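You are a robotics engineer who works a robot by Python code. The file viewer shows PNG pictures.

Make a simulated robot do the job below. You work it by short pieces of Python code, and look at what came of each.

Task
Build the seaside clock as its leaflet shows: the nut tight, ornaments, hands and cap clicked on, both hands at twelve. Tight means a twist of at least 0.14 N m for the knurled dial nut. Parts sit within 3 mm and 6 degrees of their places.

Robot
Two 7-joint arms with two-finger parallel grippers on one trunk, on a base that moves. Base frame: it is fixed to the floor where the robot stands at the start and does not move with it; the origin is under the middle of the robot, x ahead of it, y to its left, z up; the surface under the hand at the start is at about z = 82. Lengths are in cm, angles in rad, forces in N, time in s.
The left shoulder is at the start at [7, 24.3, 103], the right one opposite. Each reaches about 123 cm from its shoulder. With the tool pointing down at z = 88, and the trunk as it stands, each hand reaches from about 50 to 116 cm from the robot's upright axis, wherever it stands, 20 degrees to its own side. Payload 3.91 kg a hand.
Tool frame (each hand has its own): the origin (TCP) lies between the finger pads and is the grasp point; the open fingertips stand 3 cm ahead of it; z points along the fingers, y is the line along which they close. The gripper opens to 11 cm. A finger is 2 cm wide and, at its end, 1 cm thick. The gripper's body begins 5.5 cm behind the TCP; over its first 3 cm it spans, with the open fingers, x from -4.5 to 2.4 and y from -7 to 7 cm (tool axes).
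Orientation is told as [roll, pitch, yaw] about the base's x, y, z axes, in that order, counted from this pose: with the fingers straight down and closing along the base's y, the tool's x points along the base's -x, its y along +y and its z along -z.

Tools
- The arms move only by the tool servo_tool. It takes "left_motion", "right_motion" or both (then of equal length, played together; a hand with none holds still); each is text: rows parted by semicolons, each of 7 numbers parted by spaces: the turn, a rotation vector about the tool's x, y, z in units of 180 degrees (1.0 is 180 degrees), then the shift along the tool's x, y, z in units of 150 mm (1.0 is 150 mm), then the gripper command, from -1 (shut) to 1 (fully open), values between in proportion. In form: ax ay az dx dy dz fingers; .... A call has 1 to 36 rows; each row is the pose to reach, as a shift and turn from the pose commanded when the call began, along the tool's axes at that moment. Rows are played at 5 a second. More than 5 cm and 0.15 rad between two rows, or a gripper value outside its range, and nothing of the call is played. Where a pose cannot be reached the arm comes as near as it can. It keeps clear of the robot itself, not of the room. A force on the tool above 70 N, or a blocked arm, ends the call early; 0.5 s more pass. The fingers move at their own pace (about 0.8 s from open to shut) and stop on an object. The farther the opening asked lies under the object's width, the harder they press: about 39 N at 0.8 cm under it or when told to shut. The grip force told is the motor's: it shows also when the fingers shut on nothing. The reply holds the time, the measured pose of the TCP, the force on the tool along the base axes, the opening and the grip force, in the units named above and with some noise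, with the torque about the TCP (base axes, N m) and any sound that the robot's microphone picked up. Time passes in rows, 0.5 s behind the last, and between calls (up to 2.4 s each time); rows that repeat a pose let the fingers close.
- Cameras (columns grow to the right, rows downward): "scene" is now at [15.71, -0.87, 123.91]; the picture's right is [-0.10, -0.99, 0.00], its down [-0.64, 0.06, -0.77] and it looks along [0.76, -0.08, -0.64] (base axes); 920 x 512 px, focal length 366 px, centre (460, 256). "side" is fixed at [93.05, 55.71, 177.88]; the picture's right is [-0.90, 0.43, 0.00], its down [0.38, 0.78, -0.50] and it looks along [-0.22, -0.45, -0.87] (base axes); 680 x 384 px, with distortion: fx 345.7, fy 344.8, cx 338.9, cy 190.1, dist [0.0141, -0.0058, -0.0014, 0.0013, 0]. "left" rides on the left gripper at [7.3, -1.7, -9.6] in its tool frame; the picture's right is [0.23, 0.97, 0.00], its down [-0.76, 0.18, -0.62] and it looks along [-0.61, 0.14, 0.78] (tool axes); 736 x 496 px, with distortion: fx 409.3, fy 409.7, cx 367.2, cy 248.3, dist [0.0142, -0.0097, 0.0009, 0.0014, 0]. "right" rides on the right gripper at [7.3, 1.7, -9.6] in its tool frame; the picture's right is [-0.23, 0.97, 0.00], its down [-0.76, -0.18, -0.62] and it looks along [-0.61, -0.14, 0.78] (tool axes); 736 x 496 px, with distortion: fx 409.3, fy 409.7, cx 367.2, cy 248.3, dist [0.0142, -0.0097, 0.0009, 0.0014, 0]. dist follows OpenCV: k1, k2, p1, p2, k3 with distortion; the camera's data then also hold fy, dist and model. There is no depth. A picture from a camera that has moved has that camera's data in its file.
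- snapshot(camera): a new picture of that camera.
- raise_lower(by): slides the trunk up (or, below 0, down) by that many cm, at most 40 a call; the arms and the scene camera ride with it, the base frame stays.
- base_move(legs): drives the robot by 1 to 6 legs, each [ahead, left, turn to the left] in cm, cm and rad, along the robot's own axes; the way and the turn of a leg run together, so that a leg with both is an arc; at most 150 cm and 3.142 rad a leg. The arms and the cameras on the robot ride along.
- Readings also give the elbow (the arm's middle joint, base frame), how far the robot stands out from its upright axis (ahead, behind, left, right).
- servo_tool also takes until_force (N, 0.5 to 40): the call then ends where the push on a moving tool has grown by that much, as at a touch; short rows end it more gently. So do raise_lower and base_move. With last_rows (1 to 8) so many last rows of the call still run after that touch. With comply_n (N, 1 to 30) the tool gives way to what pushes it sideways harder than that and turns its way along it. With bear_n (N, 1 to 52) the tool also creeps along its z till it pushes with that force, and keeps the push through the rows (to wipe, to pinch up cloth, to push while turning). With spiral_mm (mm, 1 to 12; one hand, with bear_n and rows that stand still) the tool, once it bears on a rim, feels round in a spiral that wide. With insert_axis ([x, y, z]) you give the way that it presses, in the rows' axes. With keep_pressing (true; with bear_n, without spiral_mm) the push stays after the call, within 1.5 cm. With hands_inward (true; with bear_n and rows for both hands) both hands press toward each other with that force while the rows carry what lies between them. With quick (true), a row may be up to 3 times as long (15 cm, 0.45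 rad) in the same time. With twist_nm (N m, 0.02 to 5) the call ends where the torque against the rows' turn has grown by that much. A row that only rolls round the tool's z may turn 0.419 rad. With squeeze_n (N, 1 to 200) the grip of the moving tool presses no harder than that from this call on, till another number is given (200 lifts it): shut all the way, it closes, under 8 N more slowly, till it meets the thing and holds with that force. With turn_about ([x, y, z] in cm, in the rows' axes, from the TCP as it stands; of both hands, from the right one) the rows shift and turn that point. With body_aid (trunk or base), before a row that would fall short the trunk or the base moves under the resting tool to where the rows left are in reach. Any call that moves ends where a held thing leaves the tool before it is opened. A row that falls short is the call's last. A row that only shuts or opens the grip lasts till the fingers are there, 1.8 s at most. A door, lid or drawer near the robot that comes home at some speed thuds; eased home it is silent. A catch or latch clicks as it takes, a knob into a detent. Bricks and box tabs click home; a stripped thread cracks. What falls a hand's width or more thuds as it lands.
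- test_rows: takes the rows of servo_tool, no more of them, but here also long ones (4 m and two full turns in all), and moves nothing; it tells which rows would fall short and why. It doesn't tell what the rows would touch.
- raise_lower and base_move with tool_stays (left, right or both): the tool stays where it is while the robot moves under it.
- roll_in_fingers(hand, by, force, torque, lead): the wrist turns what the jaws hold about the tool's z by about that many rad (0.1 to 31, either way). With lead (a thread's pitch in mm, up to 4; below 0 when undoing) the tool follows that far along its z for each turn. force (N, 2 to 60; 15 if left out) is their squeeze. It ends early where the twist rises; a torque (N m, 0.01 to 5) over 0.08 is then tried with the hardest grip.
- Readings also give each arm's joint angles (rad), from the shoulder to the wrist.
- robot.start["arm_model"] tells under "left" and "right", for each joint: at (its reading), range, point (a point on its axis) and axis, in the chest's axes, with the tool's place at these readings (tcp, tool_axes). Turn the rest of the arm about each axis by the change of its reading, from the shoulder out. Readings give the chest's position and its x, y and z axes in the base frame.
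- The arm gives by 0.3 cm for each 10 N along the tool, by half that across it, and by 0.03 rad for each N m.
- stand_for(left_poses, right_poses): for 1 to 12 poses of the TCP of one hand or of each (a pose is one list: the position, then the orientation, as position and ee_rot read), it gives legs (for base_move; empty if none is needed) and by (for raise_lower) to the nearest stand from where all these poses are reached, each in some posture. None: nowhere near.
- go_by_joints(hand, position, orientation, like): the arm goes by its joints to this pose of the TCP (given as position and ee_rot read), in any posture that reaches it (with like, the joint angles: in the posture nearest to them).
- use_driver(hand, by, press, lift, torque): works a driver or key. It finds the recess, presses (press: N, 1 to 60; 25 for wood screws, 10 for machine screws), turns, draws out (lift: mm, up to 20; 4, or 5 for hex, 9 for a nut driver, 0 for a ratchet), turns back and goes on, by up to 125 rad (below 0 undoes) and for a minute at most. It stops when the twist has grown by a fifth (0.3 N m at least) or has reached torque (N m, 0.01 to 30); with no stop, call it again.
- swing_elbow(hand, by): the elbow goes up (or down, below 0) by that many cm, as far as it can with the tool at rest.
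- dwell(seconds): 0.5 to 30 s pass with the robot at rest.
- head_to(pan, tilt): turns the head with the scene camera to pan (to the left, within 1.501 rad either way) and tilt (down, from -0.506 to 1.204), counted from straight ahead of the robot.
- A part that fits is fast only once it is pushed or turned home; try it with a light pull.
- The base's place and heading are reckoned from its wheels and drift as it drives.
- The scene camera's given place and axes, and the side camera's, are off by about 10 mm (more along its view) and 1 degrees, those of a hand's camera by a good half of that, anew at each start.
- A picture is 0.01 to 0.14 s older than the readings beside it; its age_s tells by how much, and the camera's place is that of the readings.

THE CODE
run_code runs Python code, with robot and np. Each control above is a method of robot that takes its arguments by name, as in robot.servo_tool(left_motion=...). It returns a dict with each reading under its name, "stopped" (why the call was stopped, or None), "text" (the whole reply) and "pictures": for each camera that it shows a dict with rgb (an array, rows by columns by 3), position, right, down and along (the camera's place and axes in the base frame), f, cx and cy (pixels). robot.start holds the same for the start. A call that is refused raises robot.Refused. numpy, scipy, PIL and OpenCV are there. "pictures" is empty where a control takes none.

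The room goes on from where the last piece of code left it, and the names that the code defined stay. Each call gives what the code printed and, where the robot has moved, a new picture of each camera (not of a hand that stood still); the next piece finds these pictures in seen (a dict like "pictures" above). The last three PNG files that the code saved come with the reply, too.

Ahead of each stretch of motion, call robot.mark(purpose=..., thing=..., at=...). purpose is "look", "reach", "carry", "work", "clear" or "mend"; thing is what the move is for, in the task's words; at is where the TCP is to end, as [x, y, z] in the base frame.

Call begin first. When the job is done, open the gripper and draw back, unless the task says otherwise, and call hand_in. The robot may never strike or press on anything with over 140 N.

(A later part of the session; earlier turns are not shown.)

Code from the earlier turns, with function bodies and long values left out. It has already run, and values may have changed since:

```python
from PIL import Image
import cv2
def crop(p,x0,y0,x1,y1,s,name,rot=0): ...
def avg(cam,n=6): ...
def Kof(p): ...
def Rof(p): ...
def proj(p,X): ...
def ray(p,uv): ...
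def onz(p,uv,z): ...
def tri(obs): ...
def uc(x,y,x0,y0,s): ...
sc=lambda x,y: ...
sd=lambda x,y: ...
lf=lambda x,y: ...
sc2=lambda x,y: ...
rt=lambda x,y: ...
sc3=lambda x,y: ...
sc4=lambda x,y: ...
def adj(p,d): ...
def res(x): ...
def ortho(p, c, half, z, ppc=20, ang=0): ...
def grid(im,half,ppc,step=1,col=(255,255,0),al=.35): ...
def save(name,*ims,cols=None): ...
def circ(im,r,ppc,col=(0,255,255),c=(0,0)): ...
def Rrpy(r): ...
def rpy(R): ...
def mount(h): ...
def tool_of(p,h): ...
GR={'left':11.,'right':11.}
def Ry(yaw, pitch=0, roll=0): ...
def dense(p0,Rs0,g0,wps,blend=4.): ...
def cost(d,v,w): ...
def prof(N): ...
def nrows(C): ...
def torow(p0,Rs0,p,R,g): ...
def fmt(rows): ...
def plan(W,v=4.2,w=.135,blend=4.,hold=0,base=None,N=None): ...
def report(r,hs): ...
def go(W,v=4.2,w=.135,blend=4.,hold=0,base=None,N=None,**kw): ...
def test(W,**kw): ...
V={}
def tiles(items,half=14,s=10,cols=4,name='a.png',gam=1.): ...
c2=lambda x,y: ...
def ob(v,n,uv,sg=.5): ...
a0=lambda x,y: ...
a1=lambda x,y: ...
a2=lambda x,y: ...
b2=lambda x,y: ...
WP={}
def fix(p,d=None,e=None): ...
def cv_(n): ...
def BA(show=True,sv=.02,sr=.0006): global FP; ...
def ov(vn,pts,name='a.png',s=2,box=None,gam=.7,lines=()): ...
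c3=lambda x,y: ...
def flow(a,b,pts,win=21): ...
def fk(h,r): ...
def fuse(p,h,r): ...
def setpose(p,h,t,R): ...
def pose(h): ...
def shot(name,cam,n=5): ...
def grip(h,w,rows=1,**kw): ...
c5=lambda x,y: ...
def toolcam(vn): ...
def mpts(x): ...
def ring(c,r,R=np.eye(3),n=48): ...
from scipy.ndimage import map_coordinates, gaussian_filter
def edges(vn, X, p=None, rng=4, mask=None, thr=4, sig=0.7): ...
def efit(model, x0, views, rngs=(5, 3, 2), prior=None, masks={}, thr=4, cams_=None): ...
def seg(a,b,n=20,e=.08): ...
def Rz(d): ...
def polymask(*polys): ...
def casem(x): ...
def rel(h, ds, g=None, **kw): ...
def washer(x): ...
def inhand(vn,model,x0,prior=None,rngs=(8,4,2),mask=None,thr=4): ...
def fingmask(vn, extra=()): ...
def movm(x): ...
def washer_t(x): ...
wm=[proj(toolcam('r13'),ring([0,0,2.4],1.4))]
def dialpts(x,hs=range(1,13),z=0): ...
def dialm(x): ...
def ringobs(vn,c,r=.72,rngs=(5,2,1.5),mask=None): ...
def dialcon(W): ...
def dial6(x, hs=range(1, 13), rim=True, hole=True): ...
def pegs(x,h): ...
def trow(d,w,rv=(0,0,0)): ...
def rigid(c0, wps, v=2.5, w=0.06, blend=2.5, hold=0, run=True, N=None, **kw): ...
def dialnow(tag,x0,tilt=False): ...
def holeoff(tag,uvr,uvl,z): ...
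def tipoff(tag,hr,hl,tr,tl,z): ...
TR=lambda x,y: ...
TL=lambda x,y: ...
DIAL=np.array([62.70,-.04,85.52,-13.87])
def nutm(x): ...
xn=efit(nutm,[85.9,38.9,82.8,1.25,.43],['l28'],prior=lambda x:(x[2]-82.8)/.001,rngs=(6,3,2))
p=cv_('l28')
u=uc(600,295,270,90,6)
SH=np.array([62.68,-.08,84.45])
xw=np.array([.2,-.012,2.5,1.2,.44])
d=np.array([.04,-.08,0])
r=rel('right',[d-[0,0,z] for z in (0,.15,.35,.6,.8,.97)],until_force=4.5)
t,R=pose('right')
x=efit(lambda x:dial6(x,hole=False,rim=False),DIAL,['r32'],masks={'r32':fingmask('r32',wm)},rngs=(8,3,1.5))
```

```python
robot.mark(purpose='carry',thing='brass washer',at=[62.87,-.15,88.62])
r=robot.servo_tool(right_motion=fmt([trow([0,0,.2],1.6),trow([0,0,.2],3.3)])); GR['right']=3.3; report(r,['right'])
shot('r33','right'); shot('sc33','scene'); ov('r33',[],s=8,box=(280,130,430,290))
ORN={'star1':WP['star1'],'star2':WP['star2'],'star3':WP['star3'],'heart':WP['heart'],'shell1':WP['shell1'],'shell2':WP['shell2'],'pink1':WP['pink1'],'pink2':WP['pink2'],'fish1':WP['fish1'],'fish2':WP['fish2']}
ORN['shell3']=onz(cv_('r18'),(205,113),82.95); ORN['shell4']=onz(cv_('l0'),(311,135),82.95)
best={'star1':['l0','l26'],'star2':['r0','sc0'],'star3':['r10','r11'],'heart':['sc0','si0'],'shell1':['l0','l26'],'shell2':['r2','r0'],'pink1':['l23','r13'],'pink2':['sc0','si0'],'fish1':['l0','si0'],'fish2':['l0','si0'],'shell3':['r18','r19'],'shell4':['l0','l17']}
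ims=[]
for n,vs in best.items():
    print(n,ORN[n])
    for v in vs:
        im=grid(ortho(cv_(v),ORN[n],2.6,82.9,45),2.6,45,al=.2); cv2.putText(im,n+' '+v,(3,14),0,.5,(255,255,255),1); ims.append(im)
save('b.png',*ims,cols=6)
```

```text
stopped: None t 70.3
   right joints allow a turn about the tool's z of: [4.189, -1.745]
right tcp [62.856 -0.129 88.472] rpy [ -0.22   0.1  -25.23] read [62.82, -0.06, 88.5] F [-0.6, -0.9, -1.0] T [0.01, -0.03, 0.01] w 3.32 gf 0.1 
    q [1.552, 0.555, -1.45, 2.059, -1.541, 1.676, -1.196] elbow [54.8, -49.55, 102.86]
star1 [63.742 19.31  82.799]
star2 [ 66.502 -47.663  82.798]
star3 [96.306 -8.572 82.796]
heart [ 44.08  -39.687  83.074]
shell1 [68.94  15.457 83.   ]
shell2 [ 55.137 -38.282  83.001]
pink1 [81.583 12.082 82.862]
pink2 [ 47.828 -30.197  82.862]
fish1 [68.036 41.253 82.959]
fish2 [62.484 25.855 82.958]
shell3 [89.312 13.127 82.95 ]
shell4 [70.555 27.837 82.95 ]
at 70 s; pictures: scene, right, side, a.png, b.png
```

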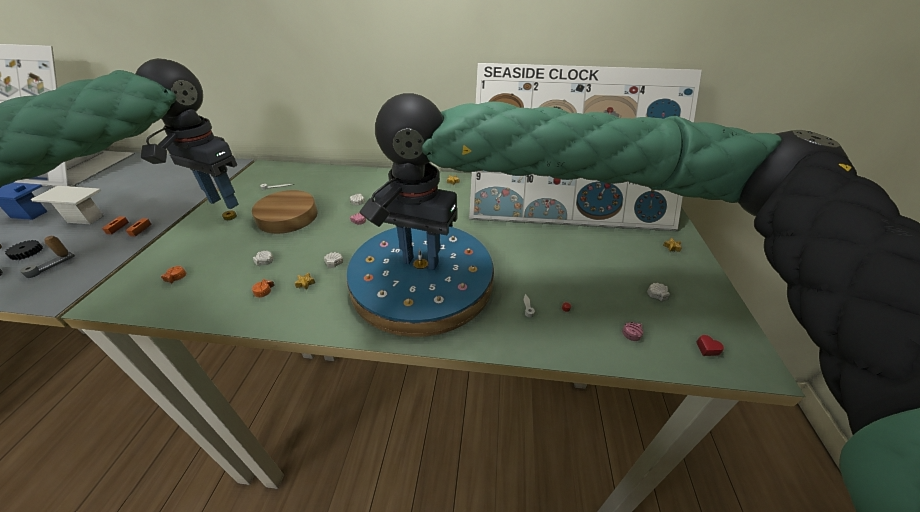

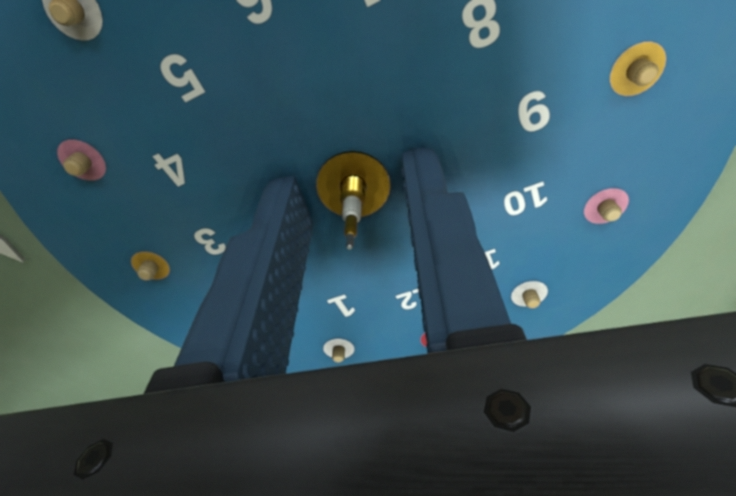

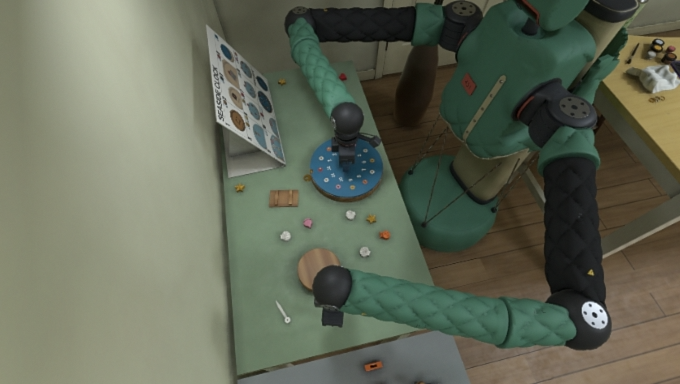

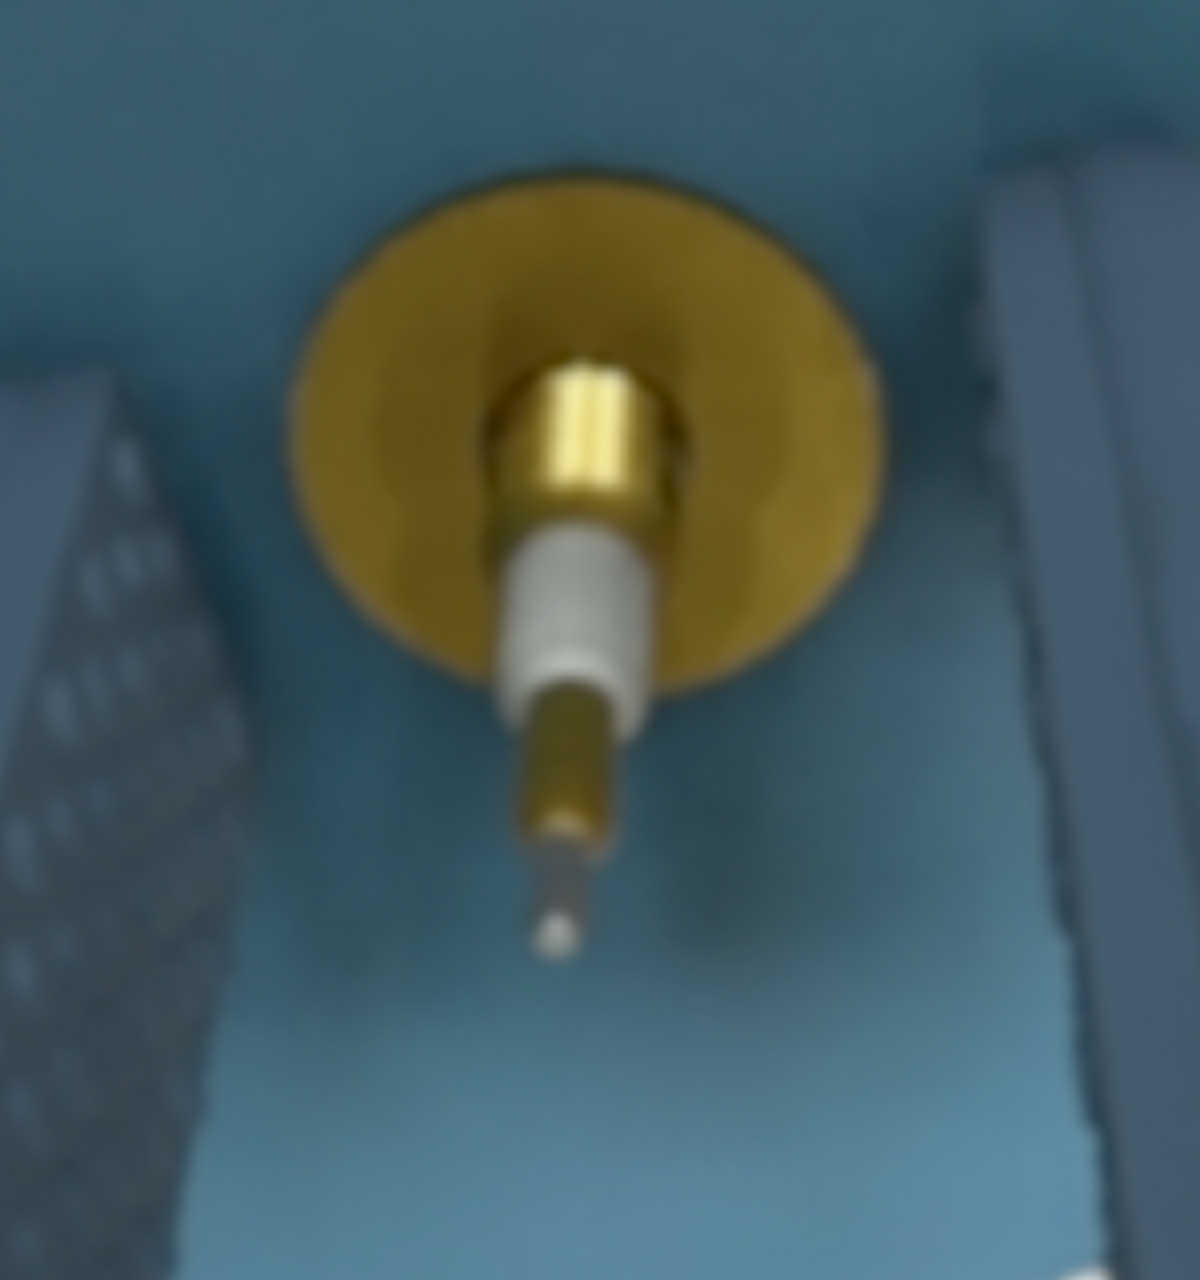

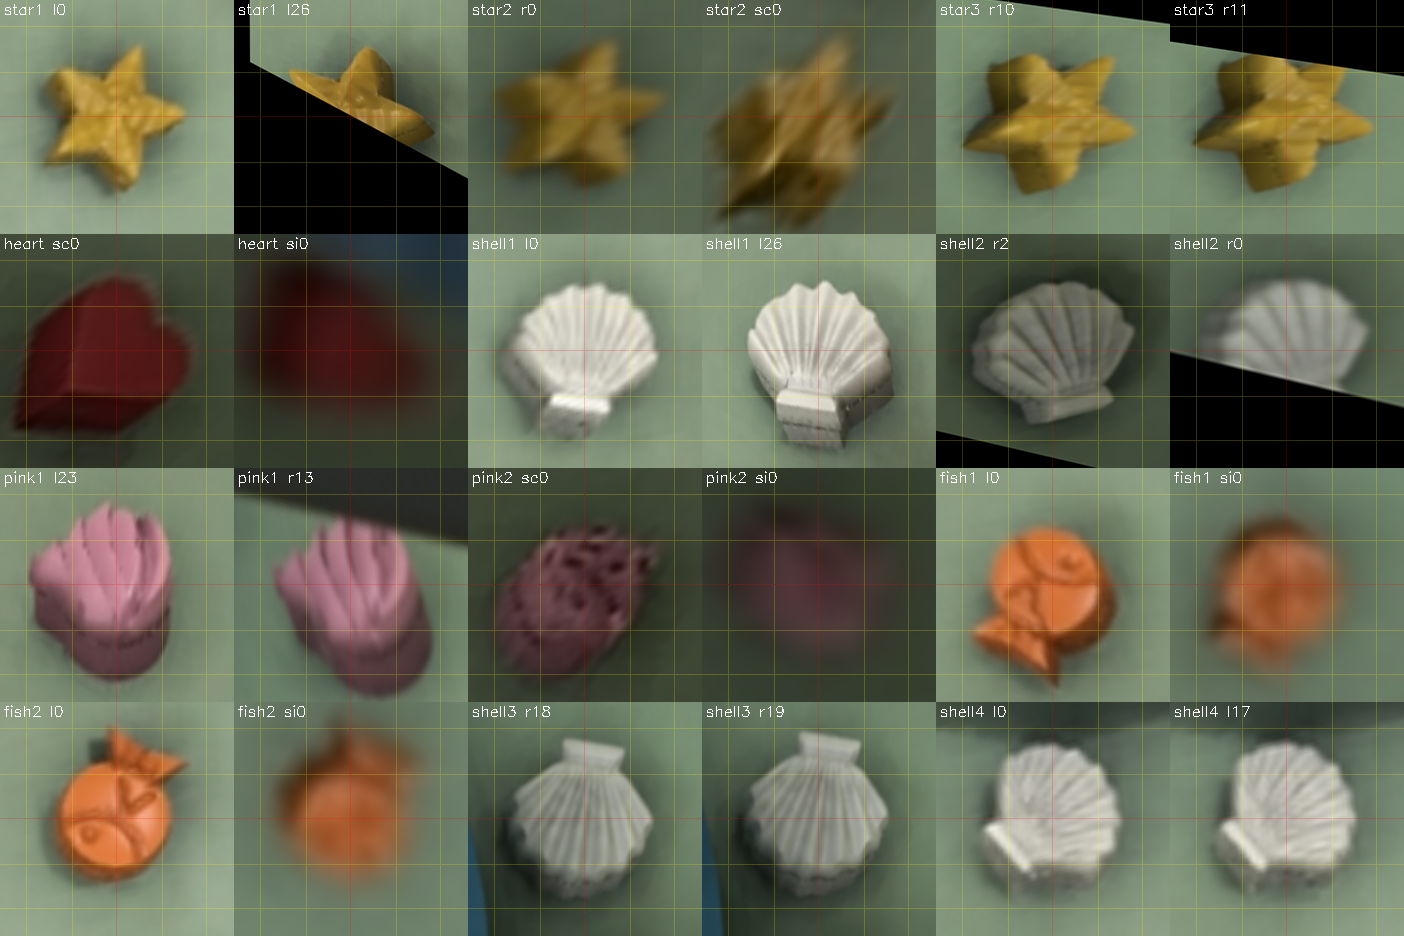

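```python
S=cv_('sc0');D=cv_('si0')
print('skirting',onz(S,[(800,402),(905,511)],0))
print('table back edge',onz(S,[(250,160),(470,170),(690,212)],82)); print('table right edge',onz(S,[(690,215),(803,393)],82))
print('vase foot',onz(D,(408,122),0),'door sill',onz(D,[(385,68),(440,60)],0))
print('side back edge',onz(D,[(238,372),(228,260),(223,175)],82))
crop(V['si28'],330,0,500,160,6,'a.png'); crop(V['si28'],195,10,300,215,6,'c.png')
def starm(x,Ro=None):
    Ro=x[3]; Ri=x[4]; o=[]
    for z in (x[5],):
        q=[np.r_[x[:2],z]+Rz(x[2]+36*k)@[Ri if k%2 else Ro,0,0] for k in range(11)]; o+=[seg(q[i],q[i+1],8,.15) for i in range(10)]
    return o
# silhouettes of prisms, to compare with colour masks
def sil(p,poly,z0,z1,shape,org,ss=4):
    m=np.zeros((shape[0]*ss,shape[1]*ss),np.uint8); n=len(poly)
    f=lambda z:np.round((((proj(p,np.c_[poly,np.full(n,z)])-org)+.5)*ss-.5)*16).astype(np.int32); a,b=f(z0),f(z1)
    cv2.fillPoly(m,[a],255,cv2.LINE_AA,4); cv2.fillPoly(m,[b],255,cv2.LINE_AA,4)
    for i in range(n): cv2.fillConvexPoly(m,np.array([a[i],a[(i+1)%n],b[(i+1)%n],b[i]]),255,cv2.LINE_AA,4)
    return cv2.resize(m,shape[::-1],interpolation=cv2.INTER_AREA)/255.
for n,v in [('star1','l0'),('star2','r0'),('star3','r10')]:
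    u=proj(cv_(v),ORN[n])[0]; tiles([(v,u)],half=50 if v=='r10' else 30,s=6 if v=='r10' else 10,cols=1,name='t_%s.png'%n)
save('b.png',*[np.array(Image.open('t_%s.png'%n)) for n in ['star1','star2','star3']])
```

```text
skirting [[  69.984 -132.523    0.   ]
 [  35.767 -135.158    0.   ]]
table back edge [[112.883  43.24   82.   ]
 [101.348 -13.735  82.   ]
 [ 76.997 -58.157  82.   ]]
table right edge [[ 75.894 -57.451  82.   ]
 [ 35.924 -47.171  82.   ]]
vase foot [-18.862 -63.702   0.   ] door sill [[ -31.348 -116.177   -0.   ]
 [ -73.319 -105.513    0.   ]]
side back edge [[113.091  41.307  82.   ]
 [106.806  12.682  82.   ]
 [ 99.621 -16.039  82.   ]]
at 70 s; pictures: t_star2.png, t_star3.png, b.png
```

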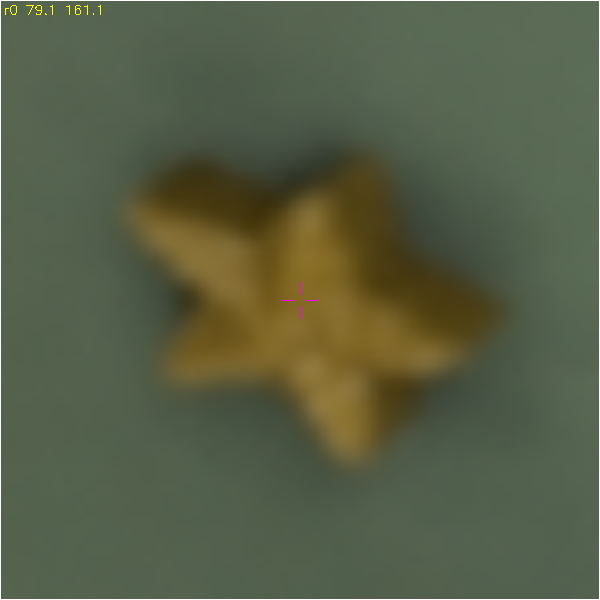

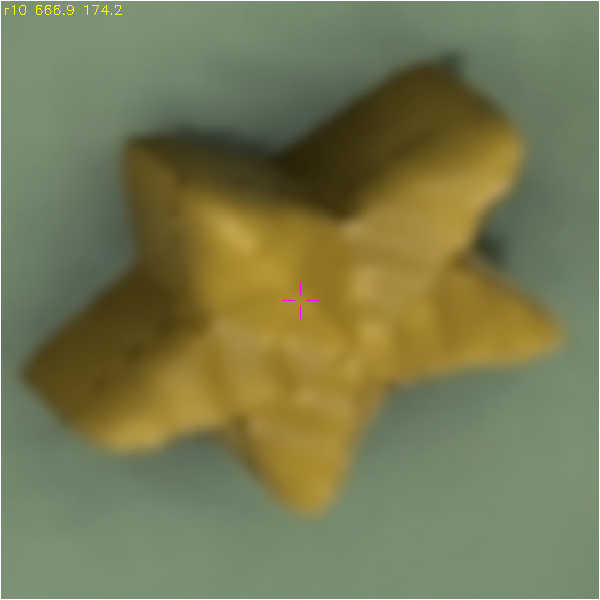

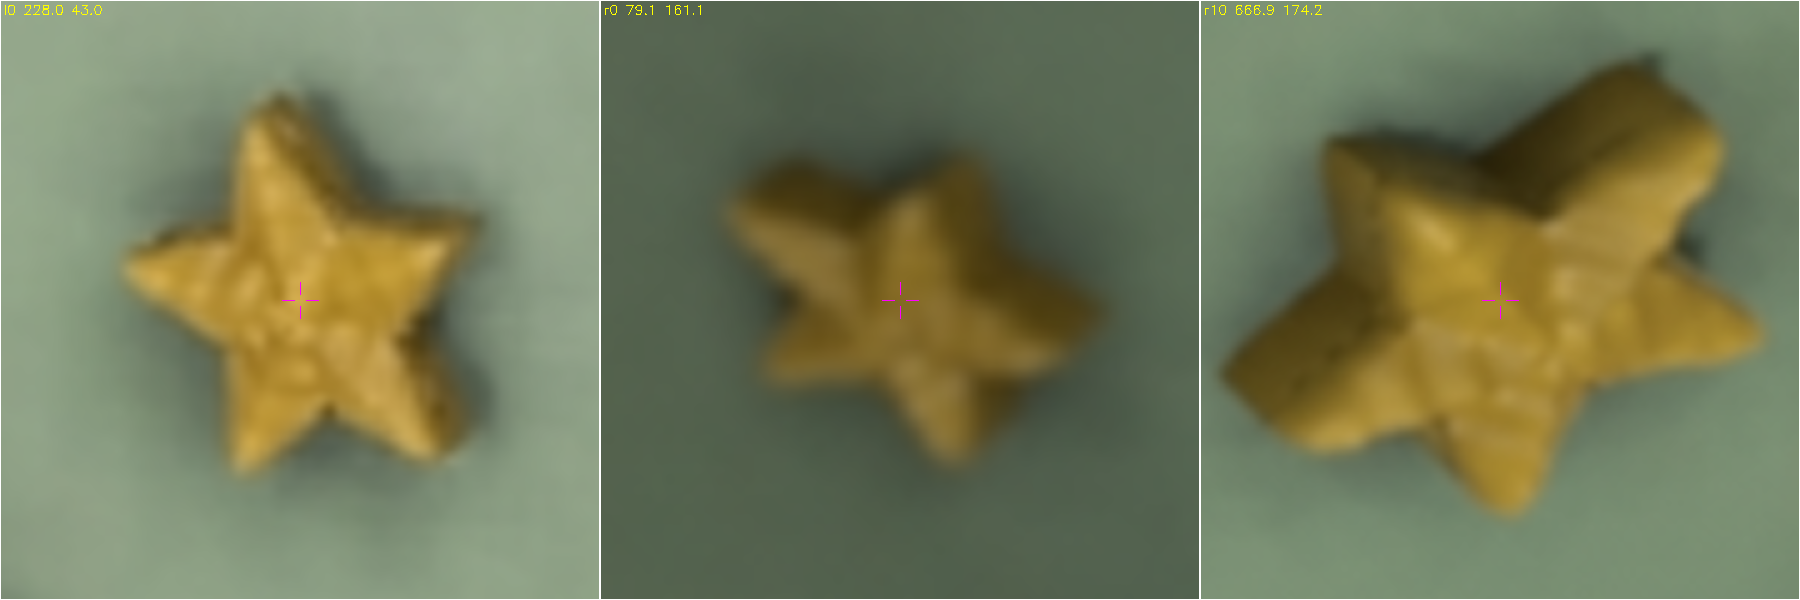

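```python
ZT=81.98
def star_poly(s=(1.7,.8)):
    q=[]
    for k in range(5):
        q+=[Rz(72*k)@[s[0]-.05,-.06,0],Rz(72*k)@[s[0]-.05,.06,0],Rz(72*k+36)@[s[1],0,0]]
    return np.array(q)[:,:2]
def redness(vn):
    im=gaussian_filter(V[vn]['rgb'].astype(float),(.5,.5,0)); return (im[...,0]-im[...,1])/(im[...,0]+im[...,1]+8)
def place2(poly,x): return poly@Rz(x[2])[:2,:2].T+x[:2]
def sfit(vn,shape,x0,z0,z1,lo,hi,p=None,free=(),name=None,show=False,mask=None,score=redness,half=None):
    # shape(params)-> outline; x = x, y, turn, params
    p=p or cv_(vn); x0=np.array(x0,float); zm=(z0+z1)/2; u=proj(p,np.r_[x0[:2],zm])[0]; hw=int(half or 2.7*p['f']/np.linalg.norm(p['position']-np.r_[x0[:2],zm])*1.25)
    H,W_=V[vn]['rgb'].shape[:2]; org=np.array([max(int(u[0])-hw,0),max(int(u[1])-hw,0)]); end=[min(int(u[0])+hw,W_),min(int(u[1])+hw,H)]
    M=np.clip((score(vn)[org[1]:end[1],org[0]:end[0]]-lo)/(hi-lo),0,1); yy,xx=np.mgrid[org[1]:end[1],org[0]:end[0]]
    Wt=np.ones_like(M) if mask is None else mask(np.c_[xx.ravel(),yy.ravel()]).reshape(M.shape)*1.
    idx=[0,1,2]+[3+i for i in free]; x=x0.copy(); st=np.array([.02,.02,1.]+[.02]*len(free))
    def rend(x): return sil(p,place2(shape(x[3:]) if len(x)>3 else shape(),x),z0,z1,M.shape,org)
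    for sg in (4,2,1):
        for it in range(5):
            f=lambda x:(gaussian_filter((rend(x)-M)*Wt,sg)).ravel(); r0=f(x); J=[]
            for i,h in zip(idx,st):
                e=np.zeros(len(x)); e[i]=h; J.append((f(x+e)-f(x-e))/2)
            dx=np.linalg.lstsq(np.array(J).T,-r0,rcond=None)[0]; x[idx]+=np.clip(dx,-15,15)*st
            if np.abs(dx).max()<.05: break
    m=rend(x); sfit.err=(np.abs(m-M)*Wt).sum()/m.sum(); s=max(2,int(400/max(M.shape)))
    im=cv2.resize((255*(V[vn]['rgb'][org[1]:end[1],org[0]:end[0]]/255.)**.7).astype(np.uint8),None,fx=s,fy=s,interpolation=cv2.INTER_CUBIC)
    cs,_=cv2.findContours((cv2.resize(m,None,fx=s,fy=s,interpolation=cv2.INTER_CUBIC)>.5).astype(np.uint8),cv2.RETR_LIST,cv2.CHAIN_APPROX_NONE); cv2.drawContours(im,cs,-1,(0,255,255),1)
    pad=np.zeros((420,420,3),np.uint8); im=im[:420,:420]; pad[:im.shape[0],:im.shape[1]]=im; sfit.im=pad
    return x
ims=[];OP={}
for n,v,a in [('star1','l0',-19),('star2','r0',-14),('star3','r10',-40)]:
    x=sfit(v,star_poly,np.r_[ORN[n][:2],a,1.7,.8],ZT,ZT+.8,-.04,.06,free=(0,1)); print(n,x,sfit.err); ims.append(sfit.im); OP[n]=x[:3]
save('a.png',*ims)
```

```text
star1 [ 63.851  19.339 -19.392   1.646   0.921] 0.054680347858229346
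star2 [ 66.668 -47.909 -10.745   1.641   0.989] 0.07256192537784126
star3 [ 96.417  -8.916 -37.005   1.659   0.93 ] 0.06724632890072833
at 70 s; pictures: a.png
```

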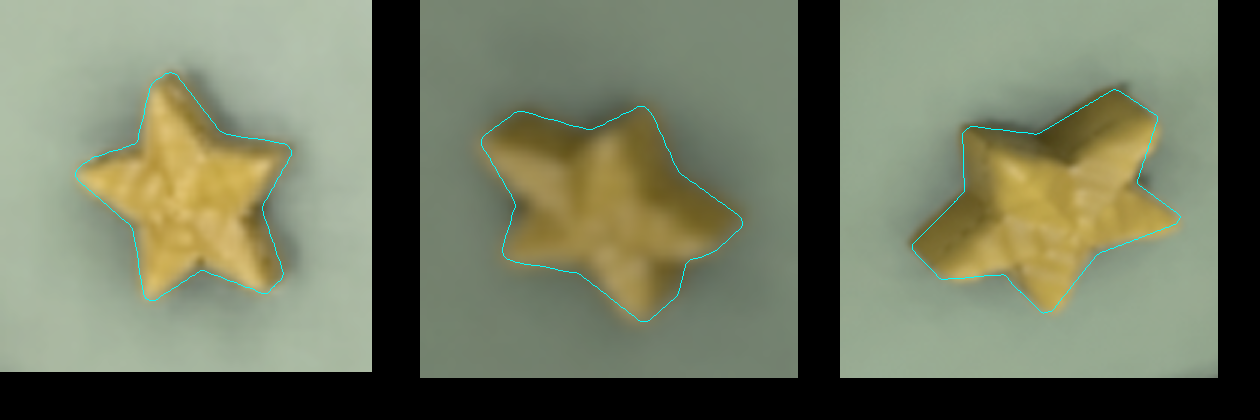

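```python
tr,_=pose('right'); s2=OP['star2']; nut=np.array([85.95,38.88,82.85])
robot.mark(purpose='reach',thing='knurled dial nut',at=[85.95,38.88,85.25])
r=go({'right':[(tr+[0,0,5.3],Ry(-25),3.5),([s2[0]-.5,s2[1]+3,92.5],Ry(-28),4.2),([s2[0],s2[1],88.],Ry(-28.7),4.2)],
      'left':[([nut[0],nut[1],86.8],Ry(-30),3.6),([nut[0],nut[1],85.3],Ry(-30),3.3)]},blend=2.2)
shot('l34','left'); shot('r34','right'); t,R=pose('left')
xn2=efit(nutm,np.r_[nut,1.231,.431],['l34'],prior=lambda x:(x[3:]-[1.231,.431])/.002,rngs=(8,3,2),masks={'l34':fingmask('l34')}); print('nut',xn2,efit.info,'in tool',R.T@(xn2[:3]-t))
ov('l34',[],s=6,box=(270,120,470,280),lines=nutm(xn2))
```

```text
stopped: None t 74.8
   left joints allow a turn about the tool's z of: [2.967, -2.793] | right joints allow a turn about the tool's z of: [4.887, -0.873]
right tcp [ 66.615 -47.77   87.694] rpy [  0.15  -0.16 -28.62] read [66.62, -47.77, 87.73] F [-0.4, -1.1, -0.4] T [0.03, -0.04, -0.01] w 4.18 gf 0.1 
    q [1.478, 1.312, -1.382, 1.983, -1.56, 1.662, -1.974] elbow [24.26, -75.4, 102.27]
left tcp [86.078 39.005 85.196] rpy [ -0.05  -0.   -29.96] read [85.99, 39.01, 85.19] F [0.3, -0.2, 0.6] T [0.02, 0.0, -0.02] w 3.42 gf 0.1 
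    q [1.532, 0.925, -1.484, 1.553, 1.543, -1.62, 0.101] elbow [42.51, 65.19, 102.39]
nut [86.024 38.977 82.815  1.231  0.432] (147, np.float64(0.20242871245329186)) in tool [ 0.033 -0.049  2.381]
at 75 s; pictures: scene, right, left, side, a.png
```

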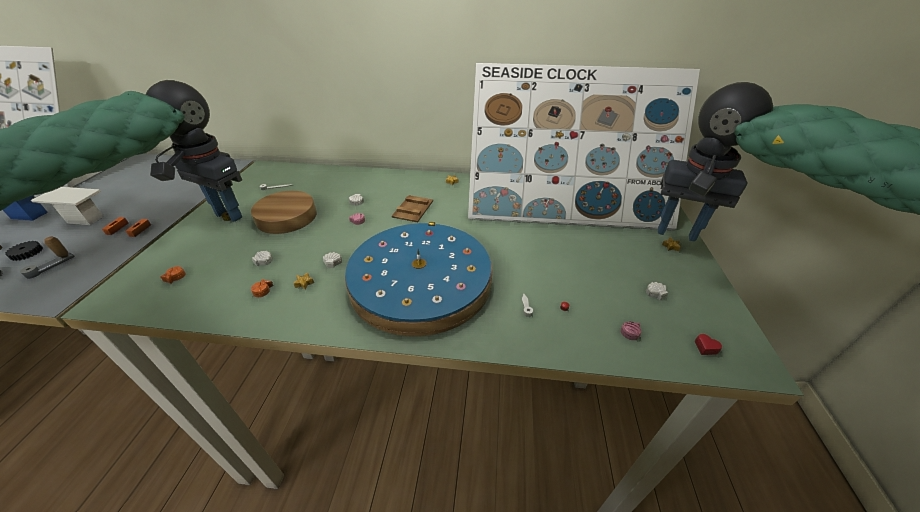

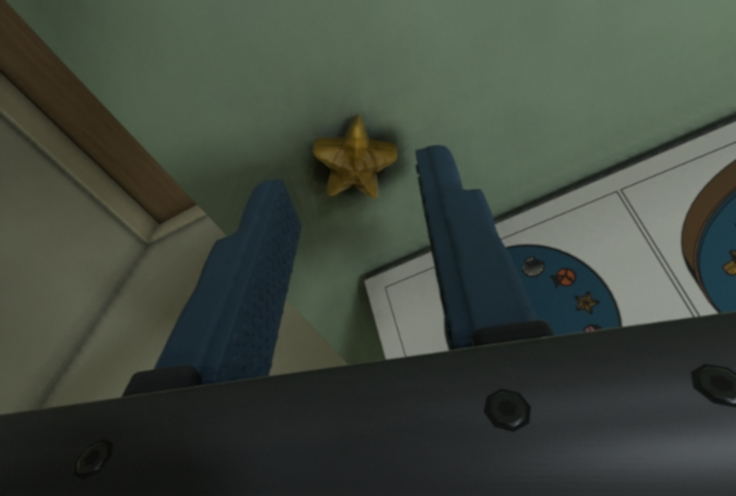

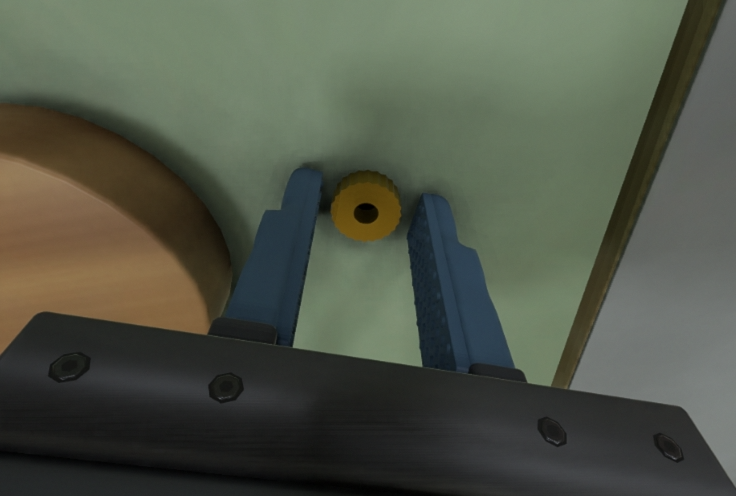

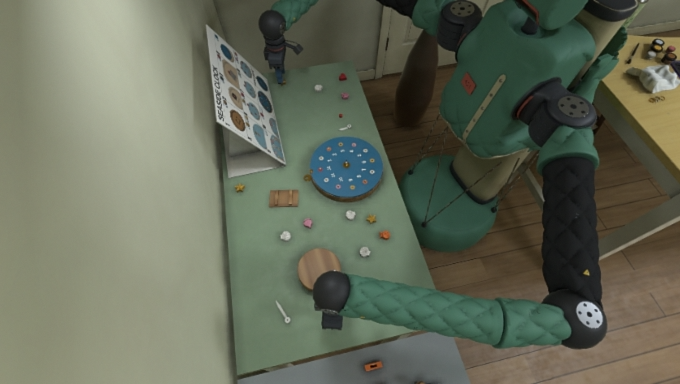

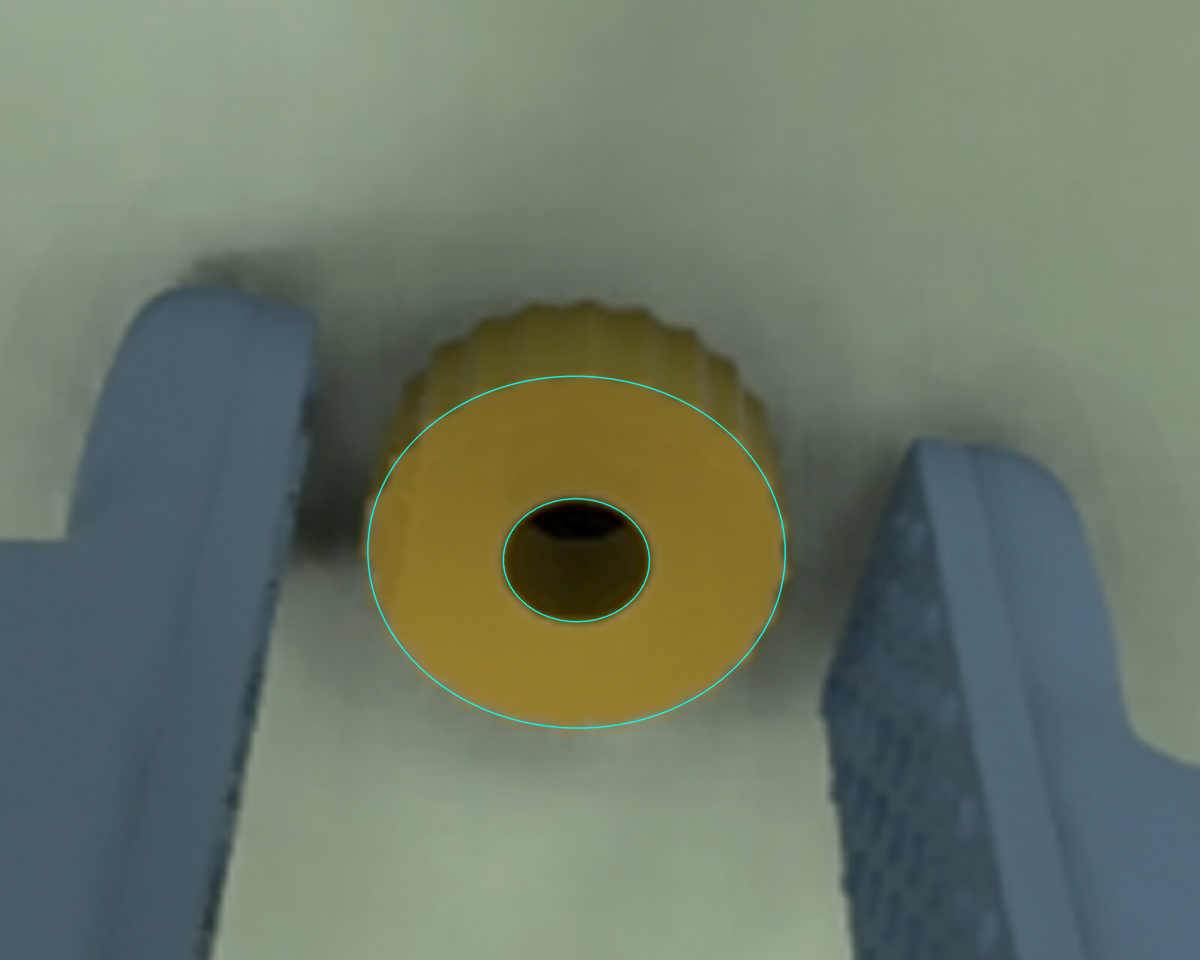

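```python
r=grip('left',1.5,squeeze_n=20)
shot('l35','left')
xn=inhand('l35',nutm,[.03,0,2.38,1.231,.431],lambda x:np.r_[(x[3:]-[1.231,.431])/.002,(x[2]-2.38)/.02],mask=fingmask('l35')); print(xn,efit.info)
DIAL=np.array([62.69,-.06,85.53,-13.87])
robot.mark(purpose='carry',thing='knurled dial nut',at=[62.7,-.06,89.7])
r=go({'left':[([85,38,93],Ry(-29)),([DIAL[0]+1,DIAL[1]+2,93.7],Ry(-10)),([DIAL[0],DIAL[1],92.5],Ry(-8))]},blend=3,hold=1)
shot('l36','left'); wl=[proj(toolcam('l36'),ring([0,0,2.6],1.7))]
def dialfit(vn,extra=(),x0=None,rngs=(8,3,1.5),hs=range(1,13)):
    x=efit(lambda x:dial6(x,hs,hole=False,rim=False),DIAL if x0 is None else x0,[vn],masks={vn:fingmask(vn,extra)},rngs=rngs); print(vn,'dial',x,efit.info); return x
x=dialfit('l36',wl); t,R=pose('left'); print('need',x[:3]-(t+R@xn[:3]))
ov('l36',[x[:3],x[:3]+[0,0,3.27]],lines=dial6(x)+[t+c@R.T for c in nutm(xn)])
```

```text
stopped: None t 76.1
   left joints allow a turn about the tool's z of: [2.967, -2.793]
left tcp [85.999 39.016 85.168] rpy [  0.12   0.06 -29.99] read [85.96, 38.99, 85.21] F [0.4, -0.1, -0.5] T [0.0, 0.03, -0.01] w 2.35 gf 19.4 
    q [1.532, 0.925, -1.484, 1.555, 1.539, -1.62, 0.103] elbow [42.44, 65.37, 102.17]
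[-0.011  0.014  2.368  1.232  0.432] (106, np.float64(0.12899039821600586))
stopped: None t 79.4
   left joints allow a turn about the tool's z of: [4.363, -1.571]
left tcp [62.412  0.022 92.603] rpy [ 0.13 -0.17 -8.21] read [62.39, 0.04, 92.6] F [0.3, 0.0, -0.3] T [0.01, -0.02, 0.01] w 2.35 gf 18.6 
    q [1.63, 0.555, -1.452, 2.059, 1.674, -1.677, 1.37] elbow [54.77, 49.8, 106.54]
l36 dial [ 62.702  -0.06   85.584 -13.837] (205, np.float64(0.09029466499660609))
need [ 0.27  -0.098 -4.651]
at 79 s; pictures: scene, left, side, a.png
```

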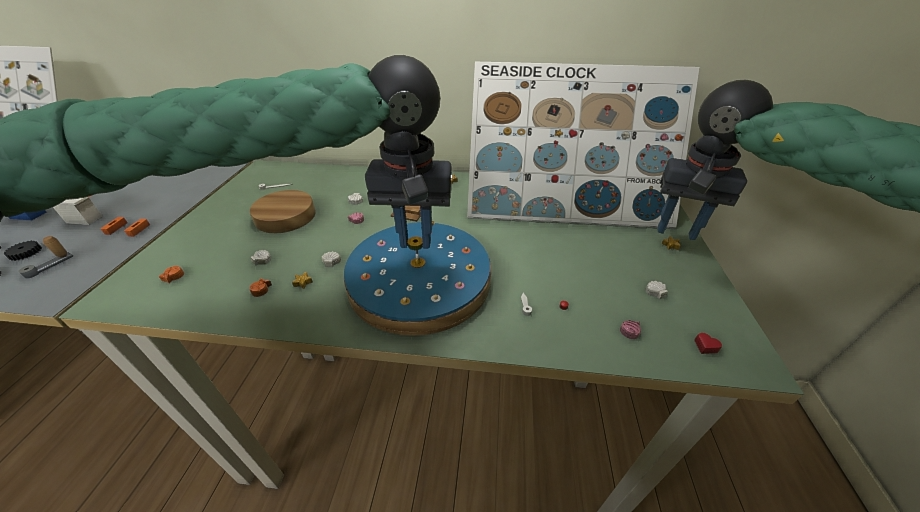

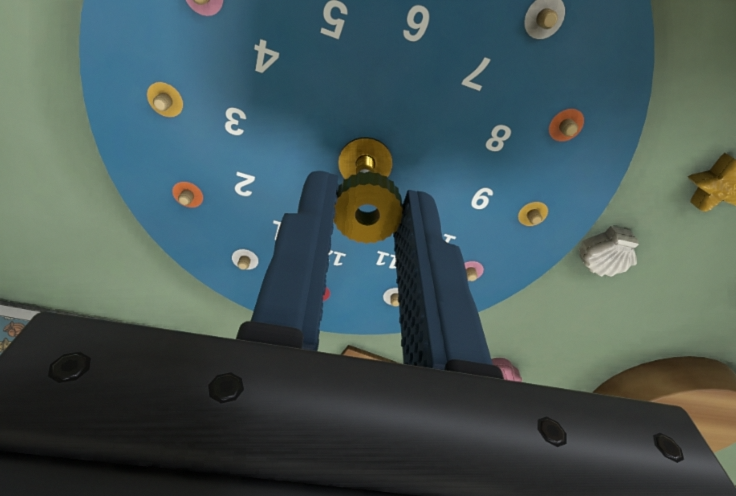

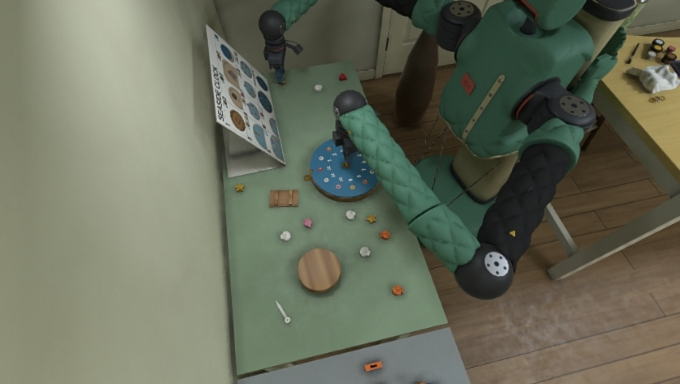

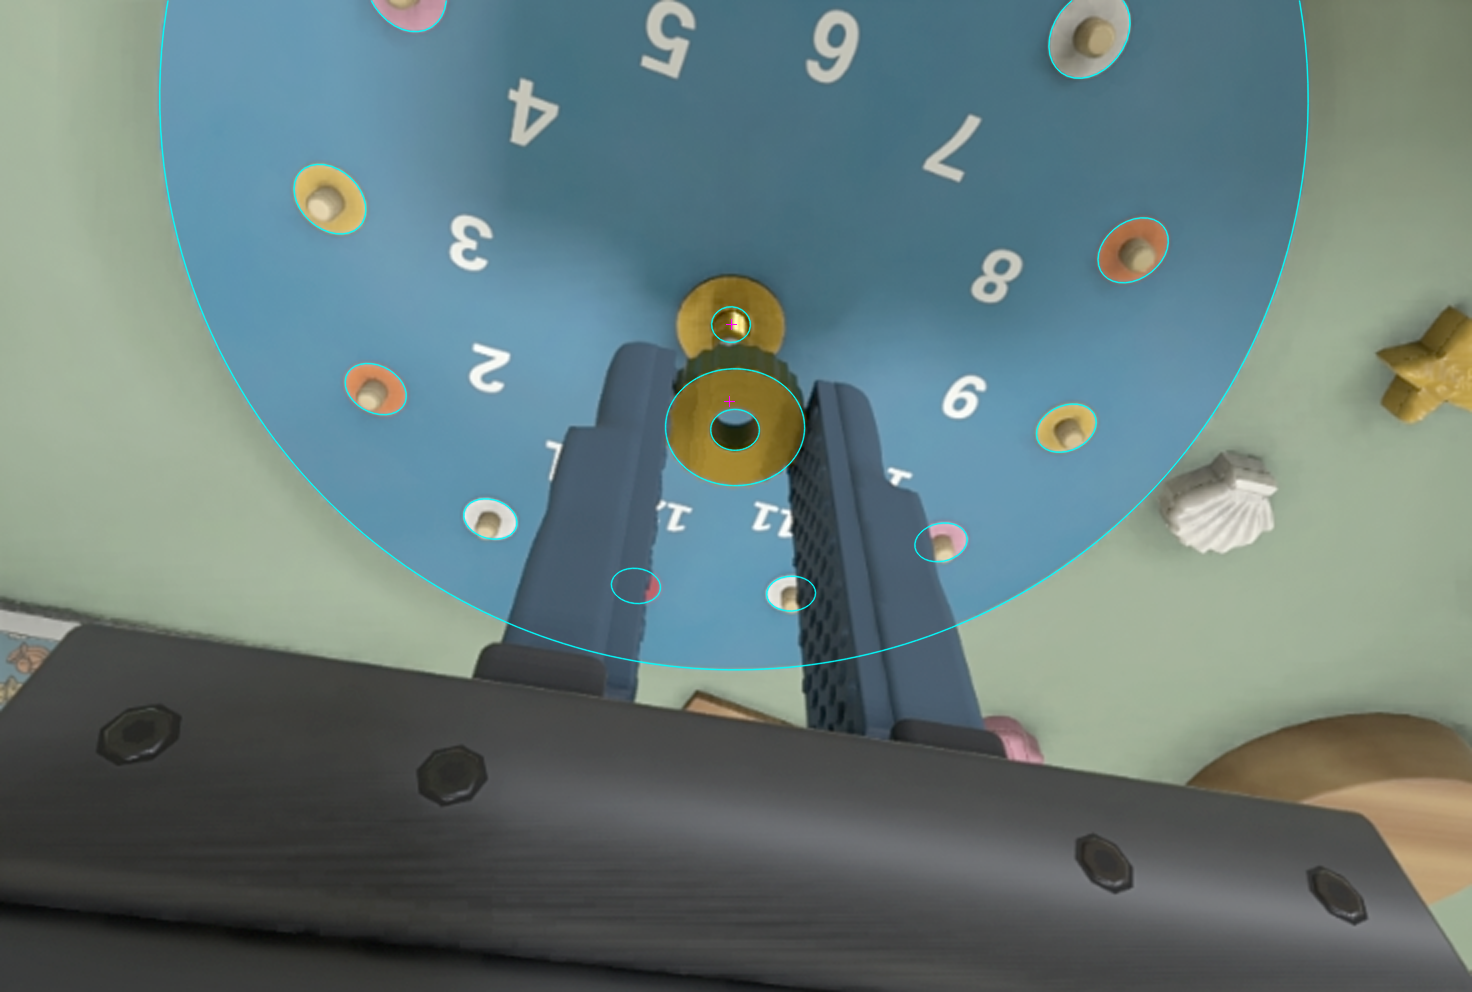

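```python
d=np.array([.17,-.08,0])
r=rel('left',[d-[0,0,z] for z in (.15,.6,1.2,1.6,1.85)],until_force=4)
shot('l37','left'); x=dialfit('l37',wl); t,R=pose('left'); print('need',x[:3]-(t+R@xn[:3]))
ov('l37',[x[:3]+[0,0,3.27]],s=8,box=(300,140,440,270),lines=[t+c@R.T for c in nutm(xn)])
```

```text
stopped: None t 80.8
   left joints allow a turn about the tool's z of: [4.363, -1.571]
left tcp [62.638 -0.179 90.614] rpy [ 0.1  -0.18 -8.22] read [62.59, -0.15, 90.67] F [0.3, -0.3, -1.2] T [-0.04, 0.04, -0.03] w 2.35 gf 19.6 
    q [1.607, 0.553, -1.468, 2.058, 1.642, -1.663, 1.367] elbow [54.92, 49.35, 105.23]
l37 dial [ 62.657  -0.111  85.489 -13.81 ] (208, np.float64(0.10000383194120804))
need [-0.003  0.052 -2.757]
at 81 s; pictures: scene, left, side, a.png
```

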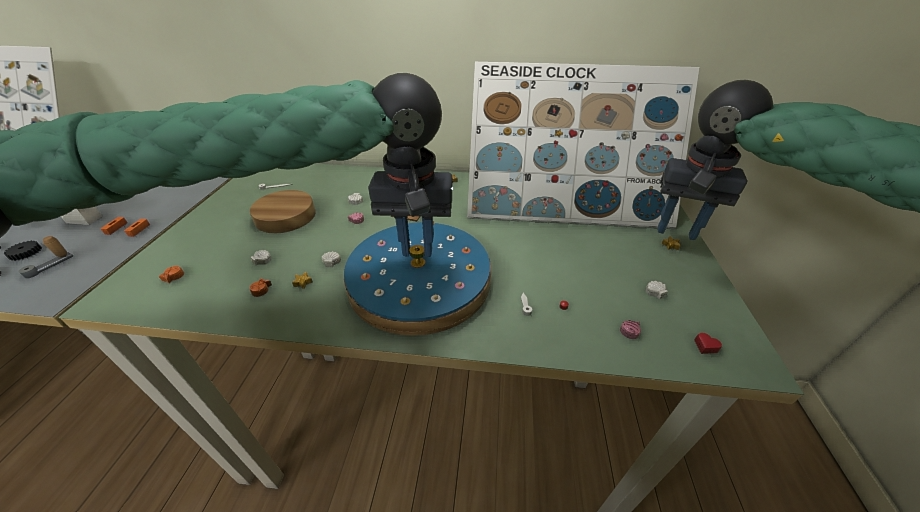

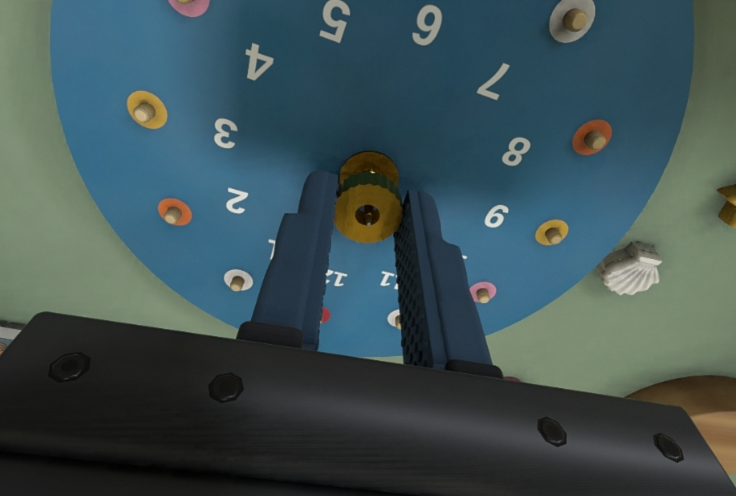

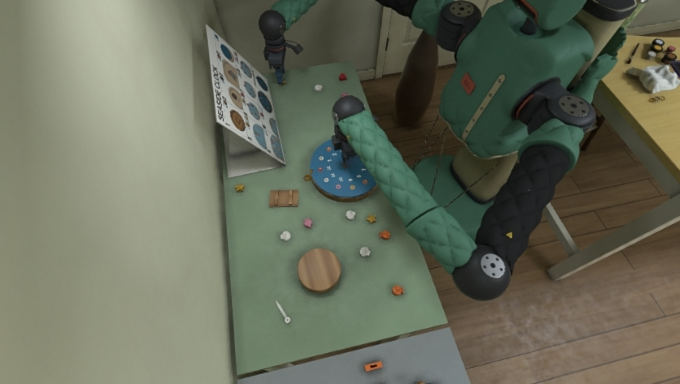

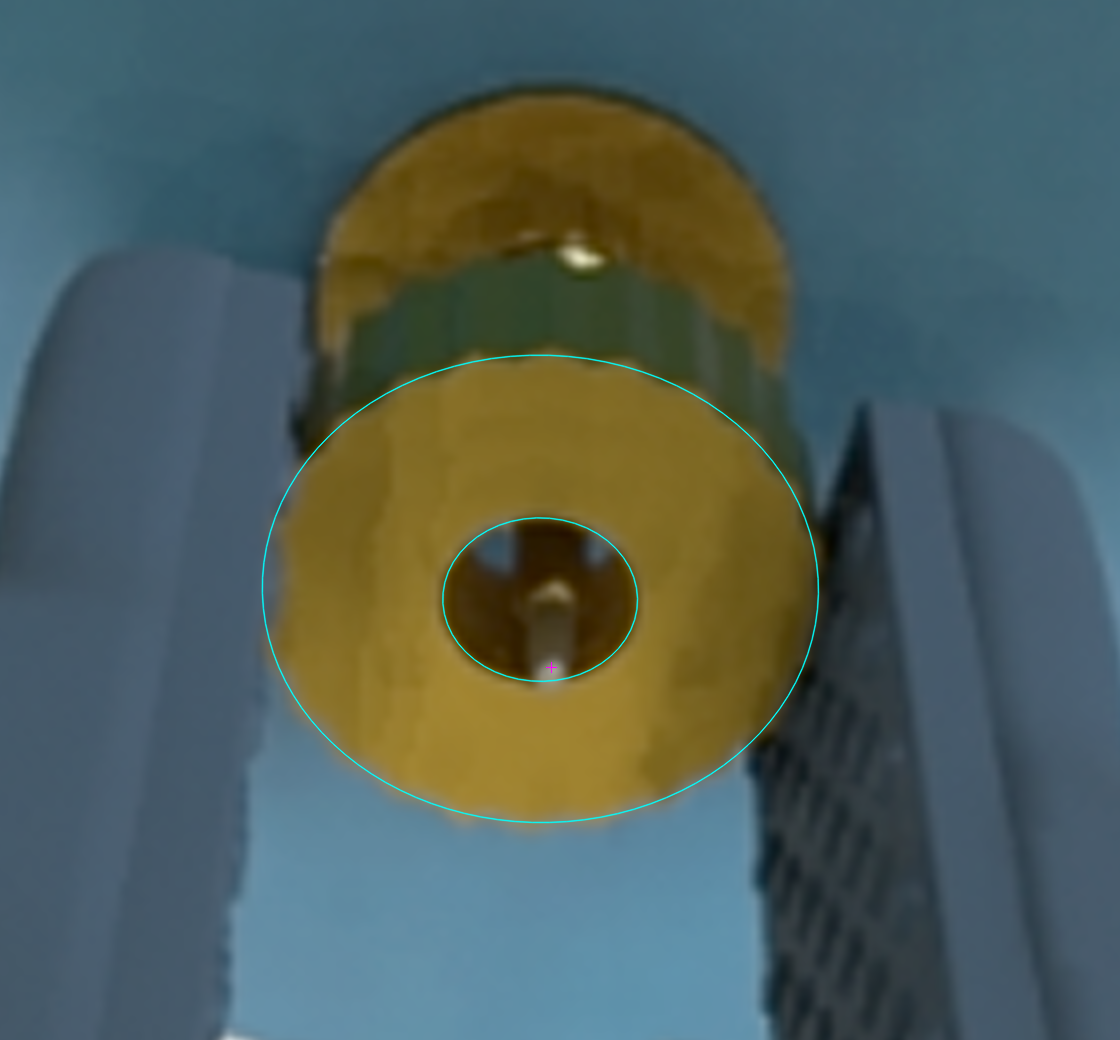

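```python
d=np.array([0,.02,0])
r=rel('left',[d-[0,0,z] for z in (.3,.6,.8,1.,1.2,1.4,1.6,1.8,2.)],until_force=4)
shot('l38','left'); x=dialfit('l38',wl); t,R=pose('left'); print('need',x[:3]-(t+R@xn[:3]))
ov('l38',[x[:3]+[0,0,3.27]],s=8,box=(300,140,440,270),lines=[t+c@R.T for c in nutm(xn)])
```

```text
stopped: stopped in row 9 (left hand): the force on the tool changed by as much as was asked; the commanded pose now lies on the row's line, as far along as the tool got t 83.2
   left joints allow a turn about the tool's z of: [4.363, -1.571] | stopped in row 9 (left hand): the force on the tool changed by as much as was asked; the commanded pose now lies on the row's line, as far along as the tool got
left tcp [62.618 -0.08  89.06 ] rpy [ 0.1  -0.14 -8.24] read [62.63, -0.11, 89.02] F [0.5, -0.3, -0.2] T [0.03, -0.03, 0.02] w 2.33 gf 18.5 
    q [1.6, 0.555, -1.487, 2.061, 1.628, -1.646, 1.365] elbow [54.95, 49.68, 104.53]
l38 dial [ 62.67   -0.059  85.499 -13.752] (198, np.float64(0.12392991539663986))
need [ 0.033  0.004 -1.193]
at 83 s; pictures: scene, left, side, a.png
```

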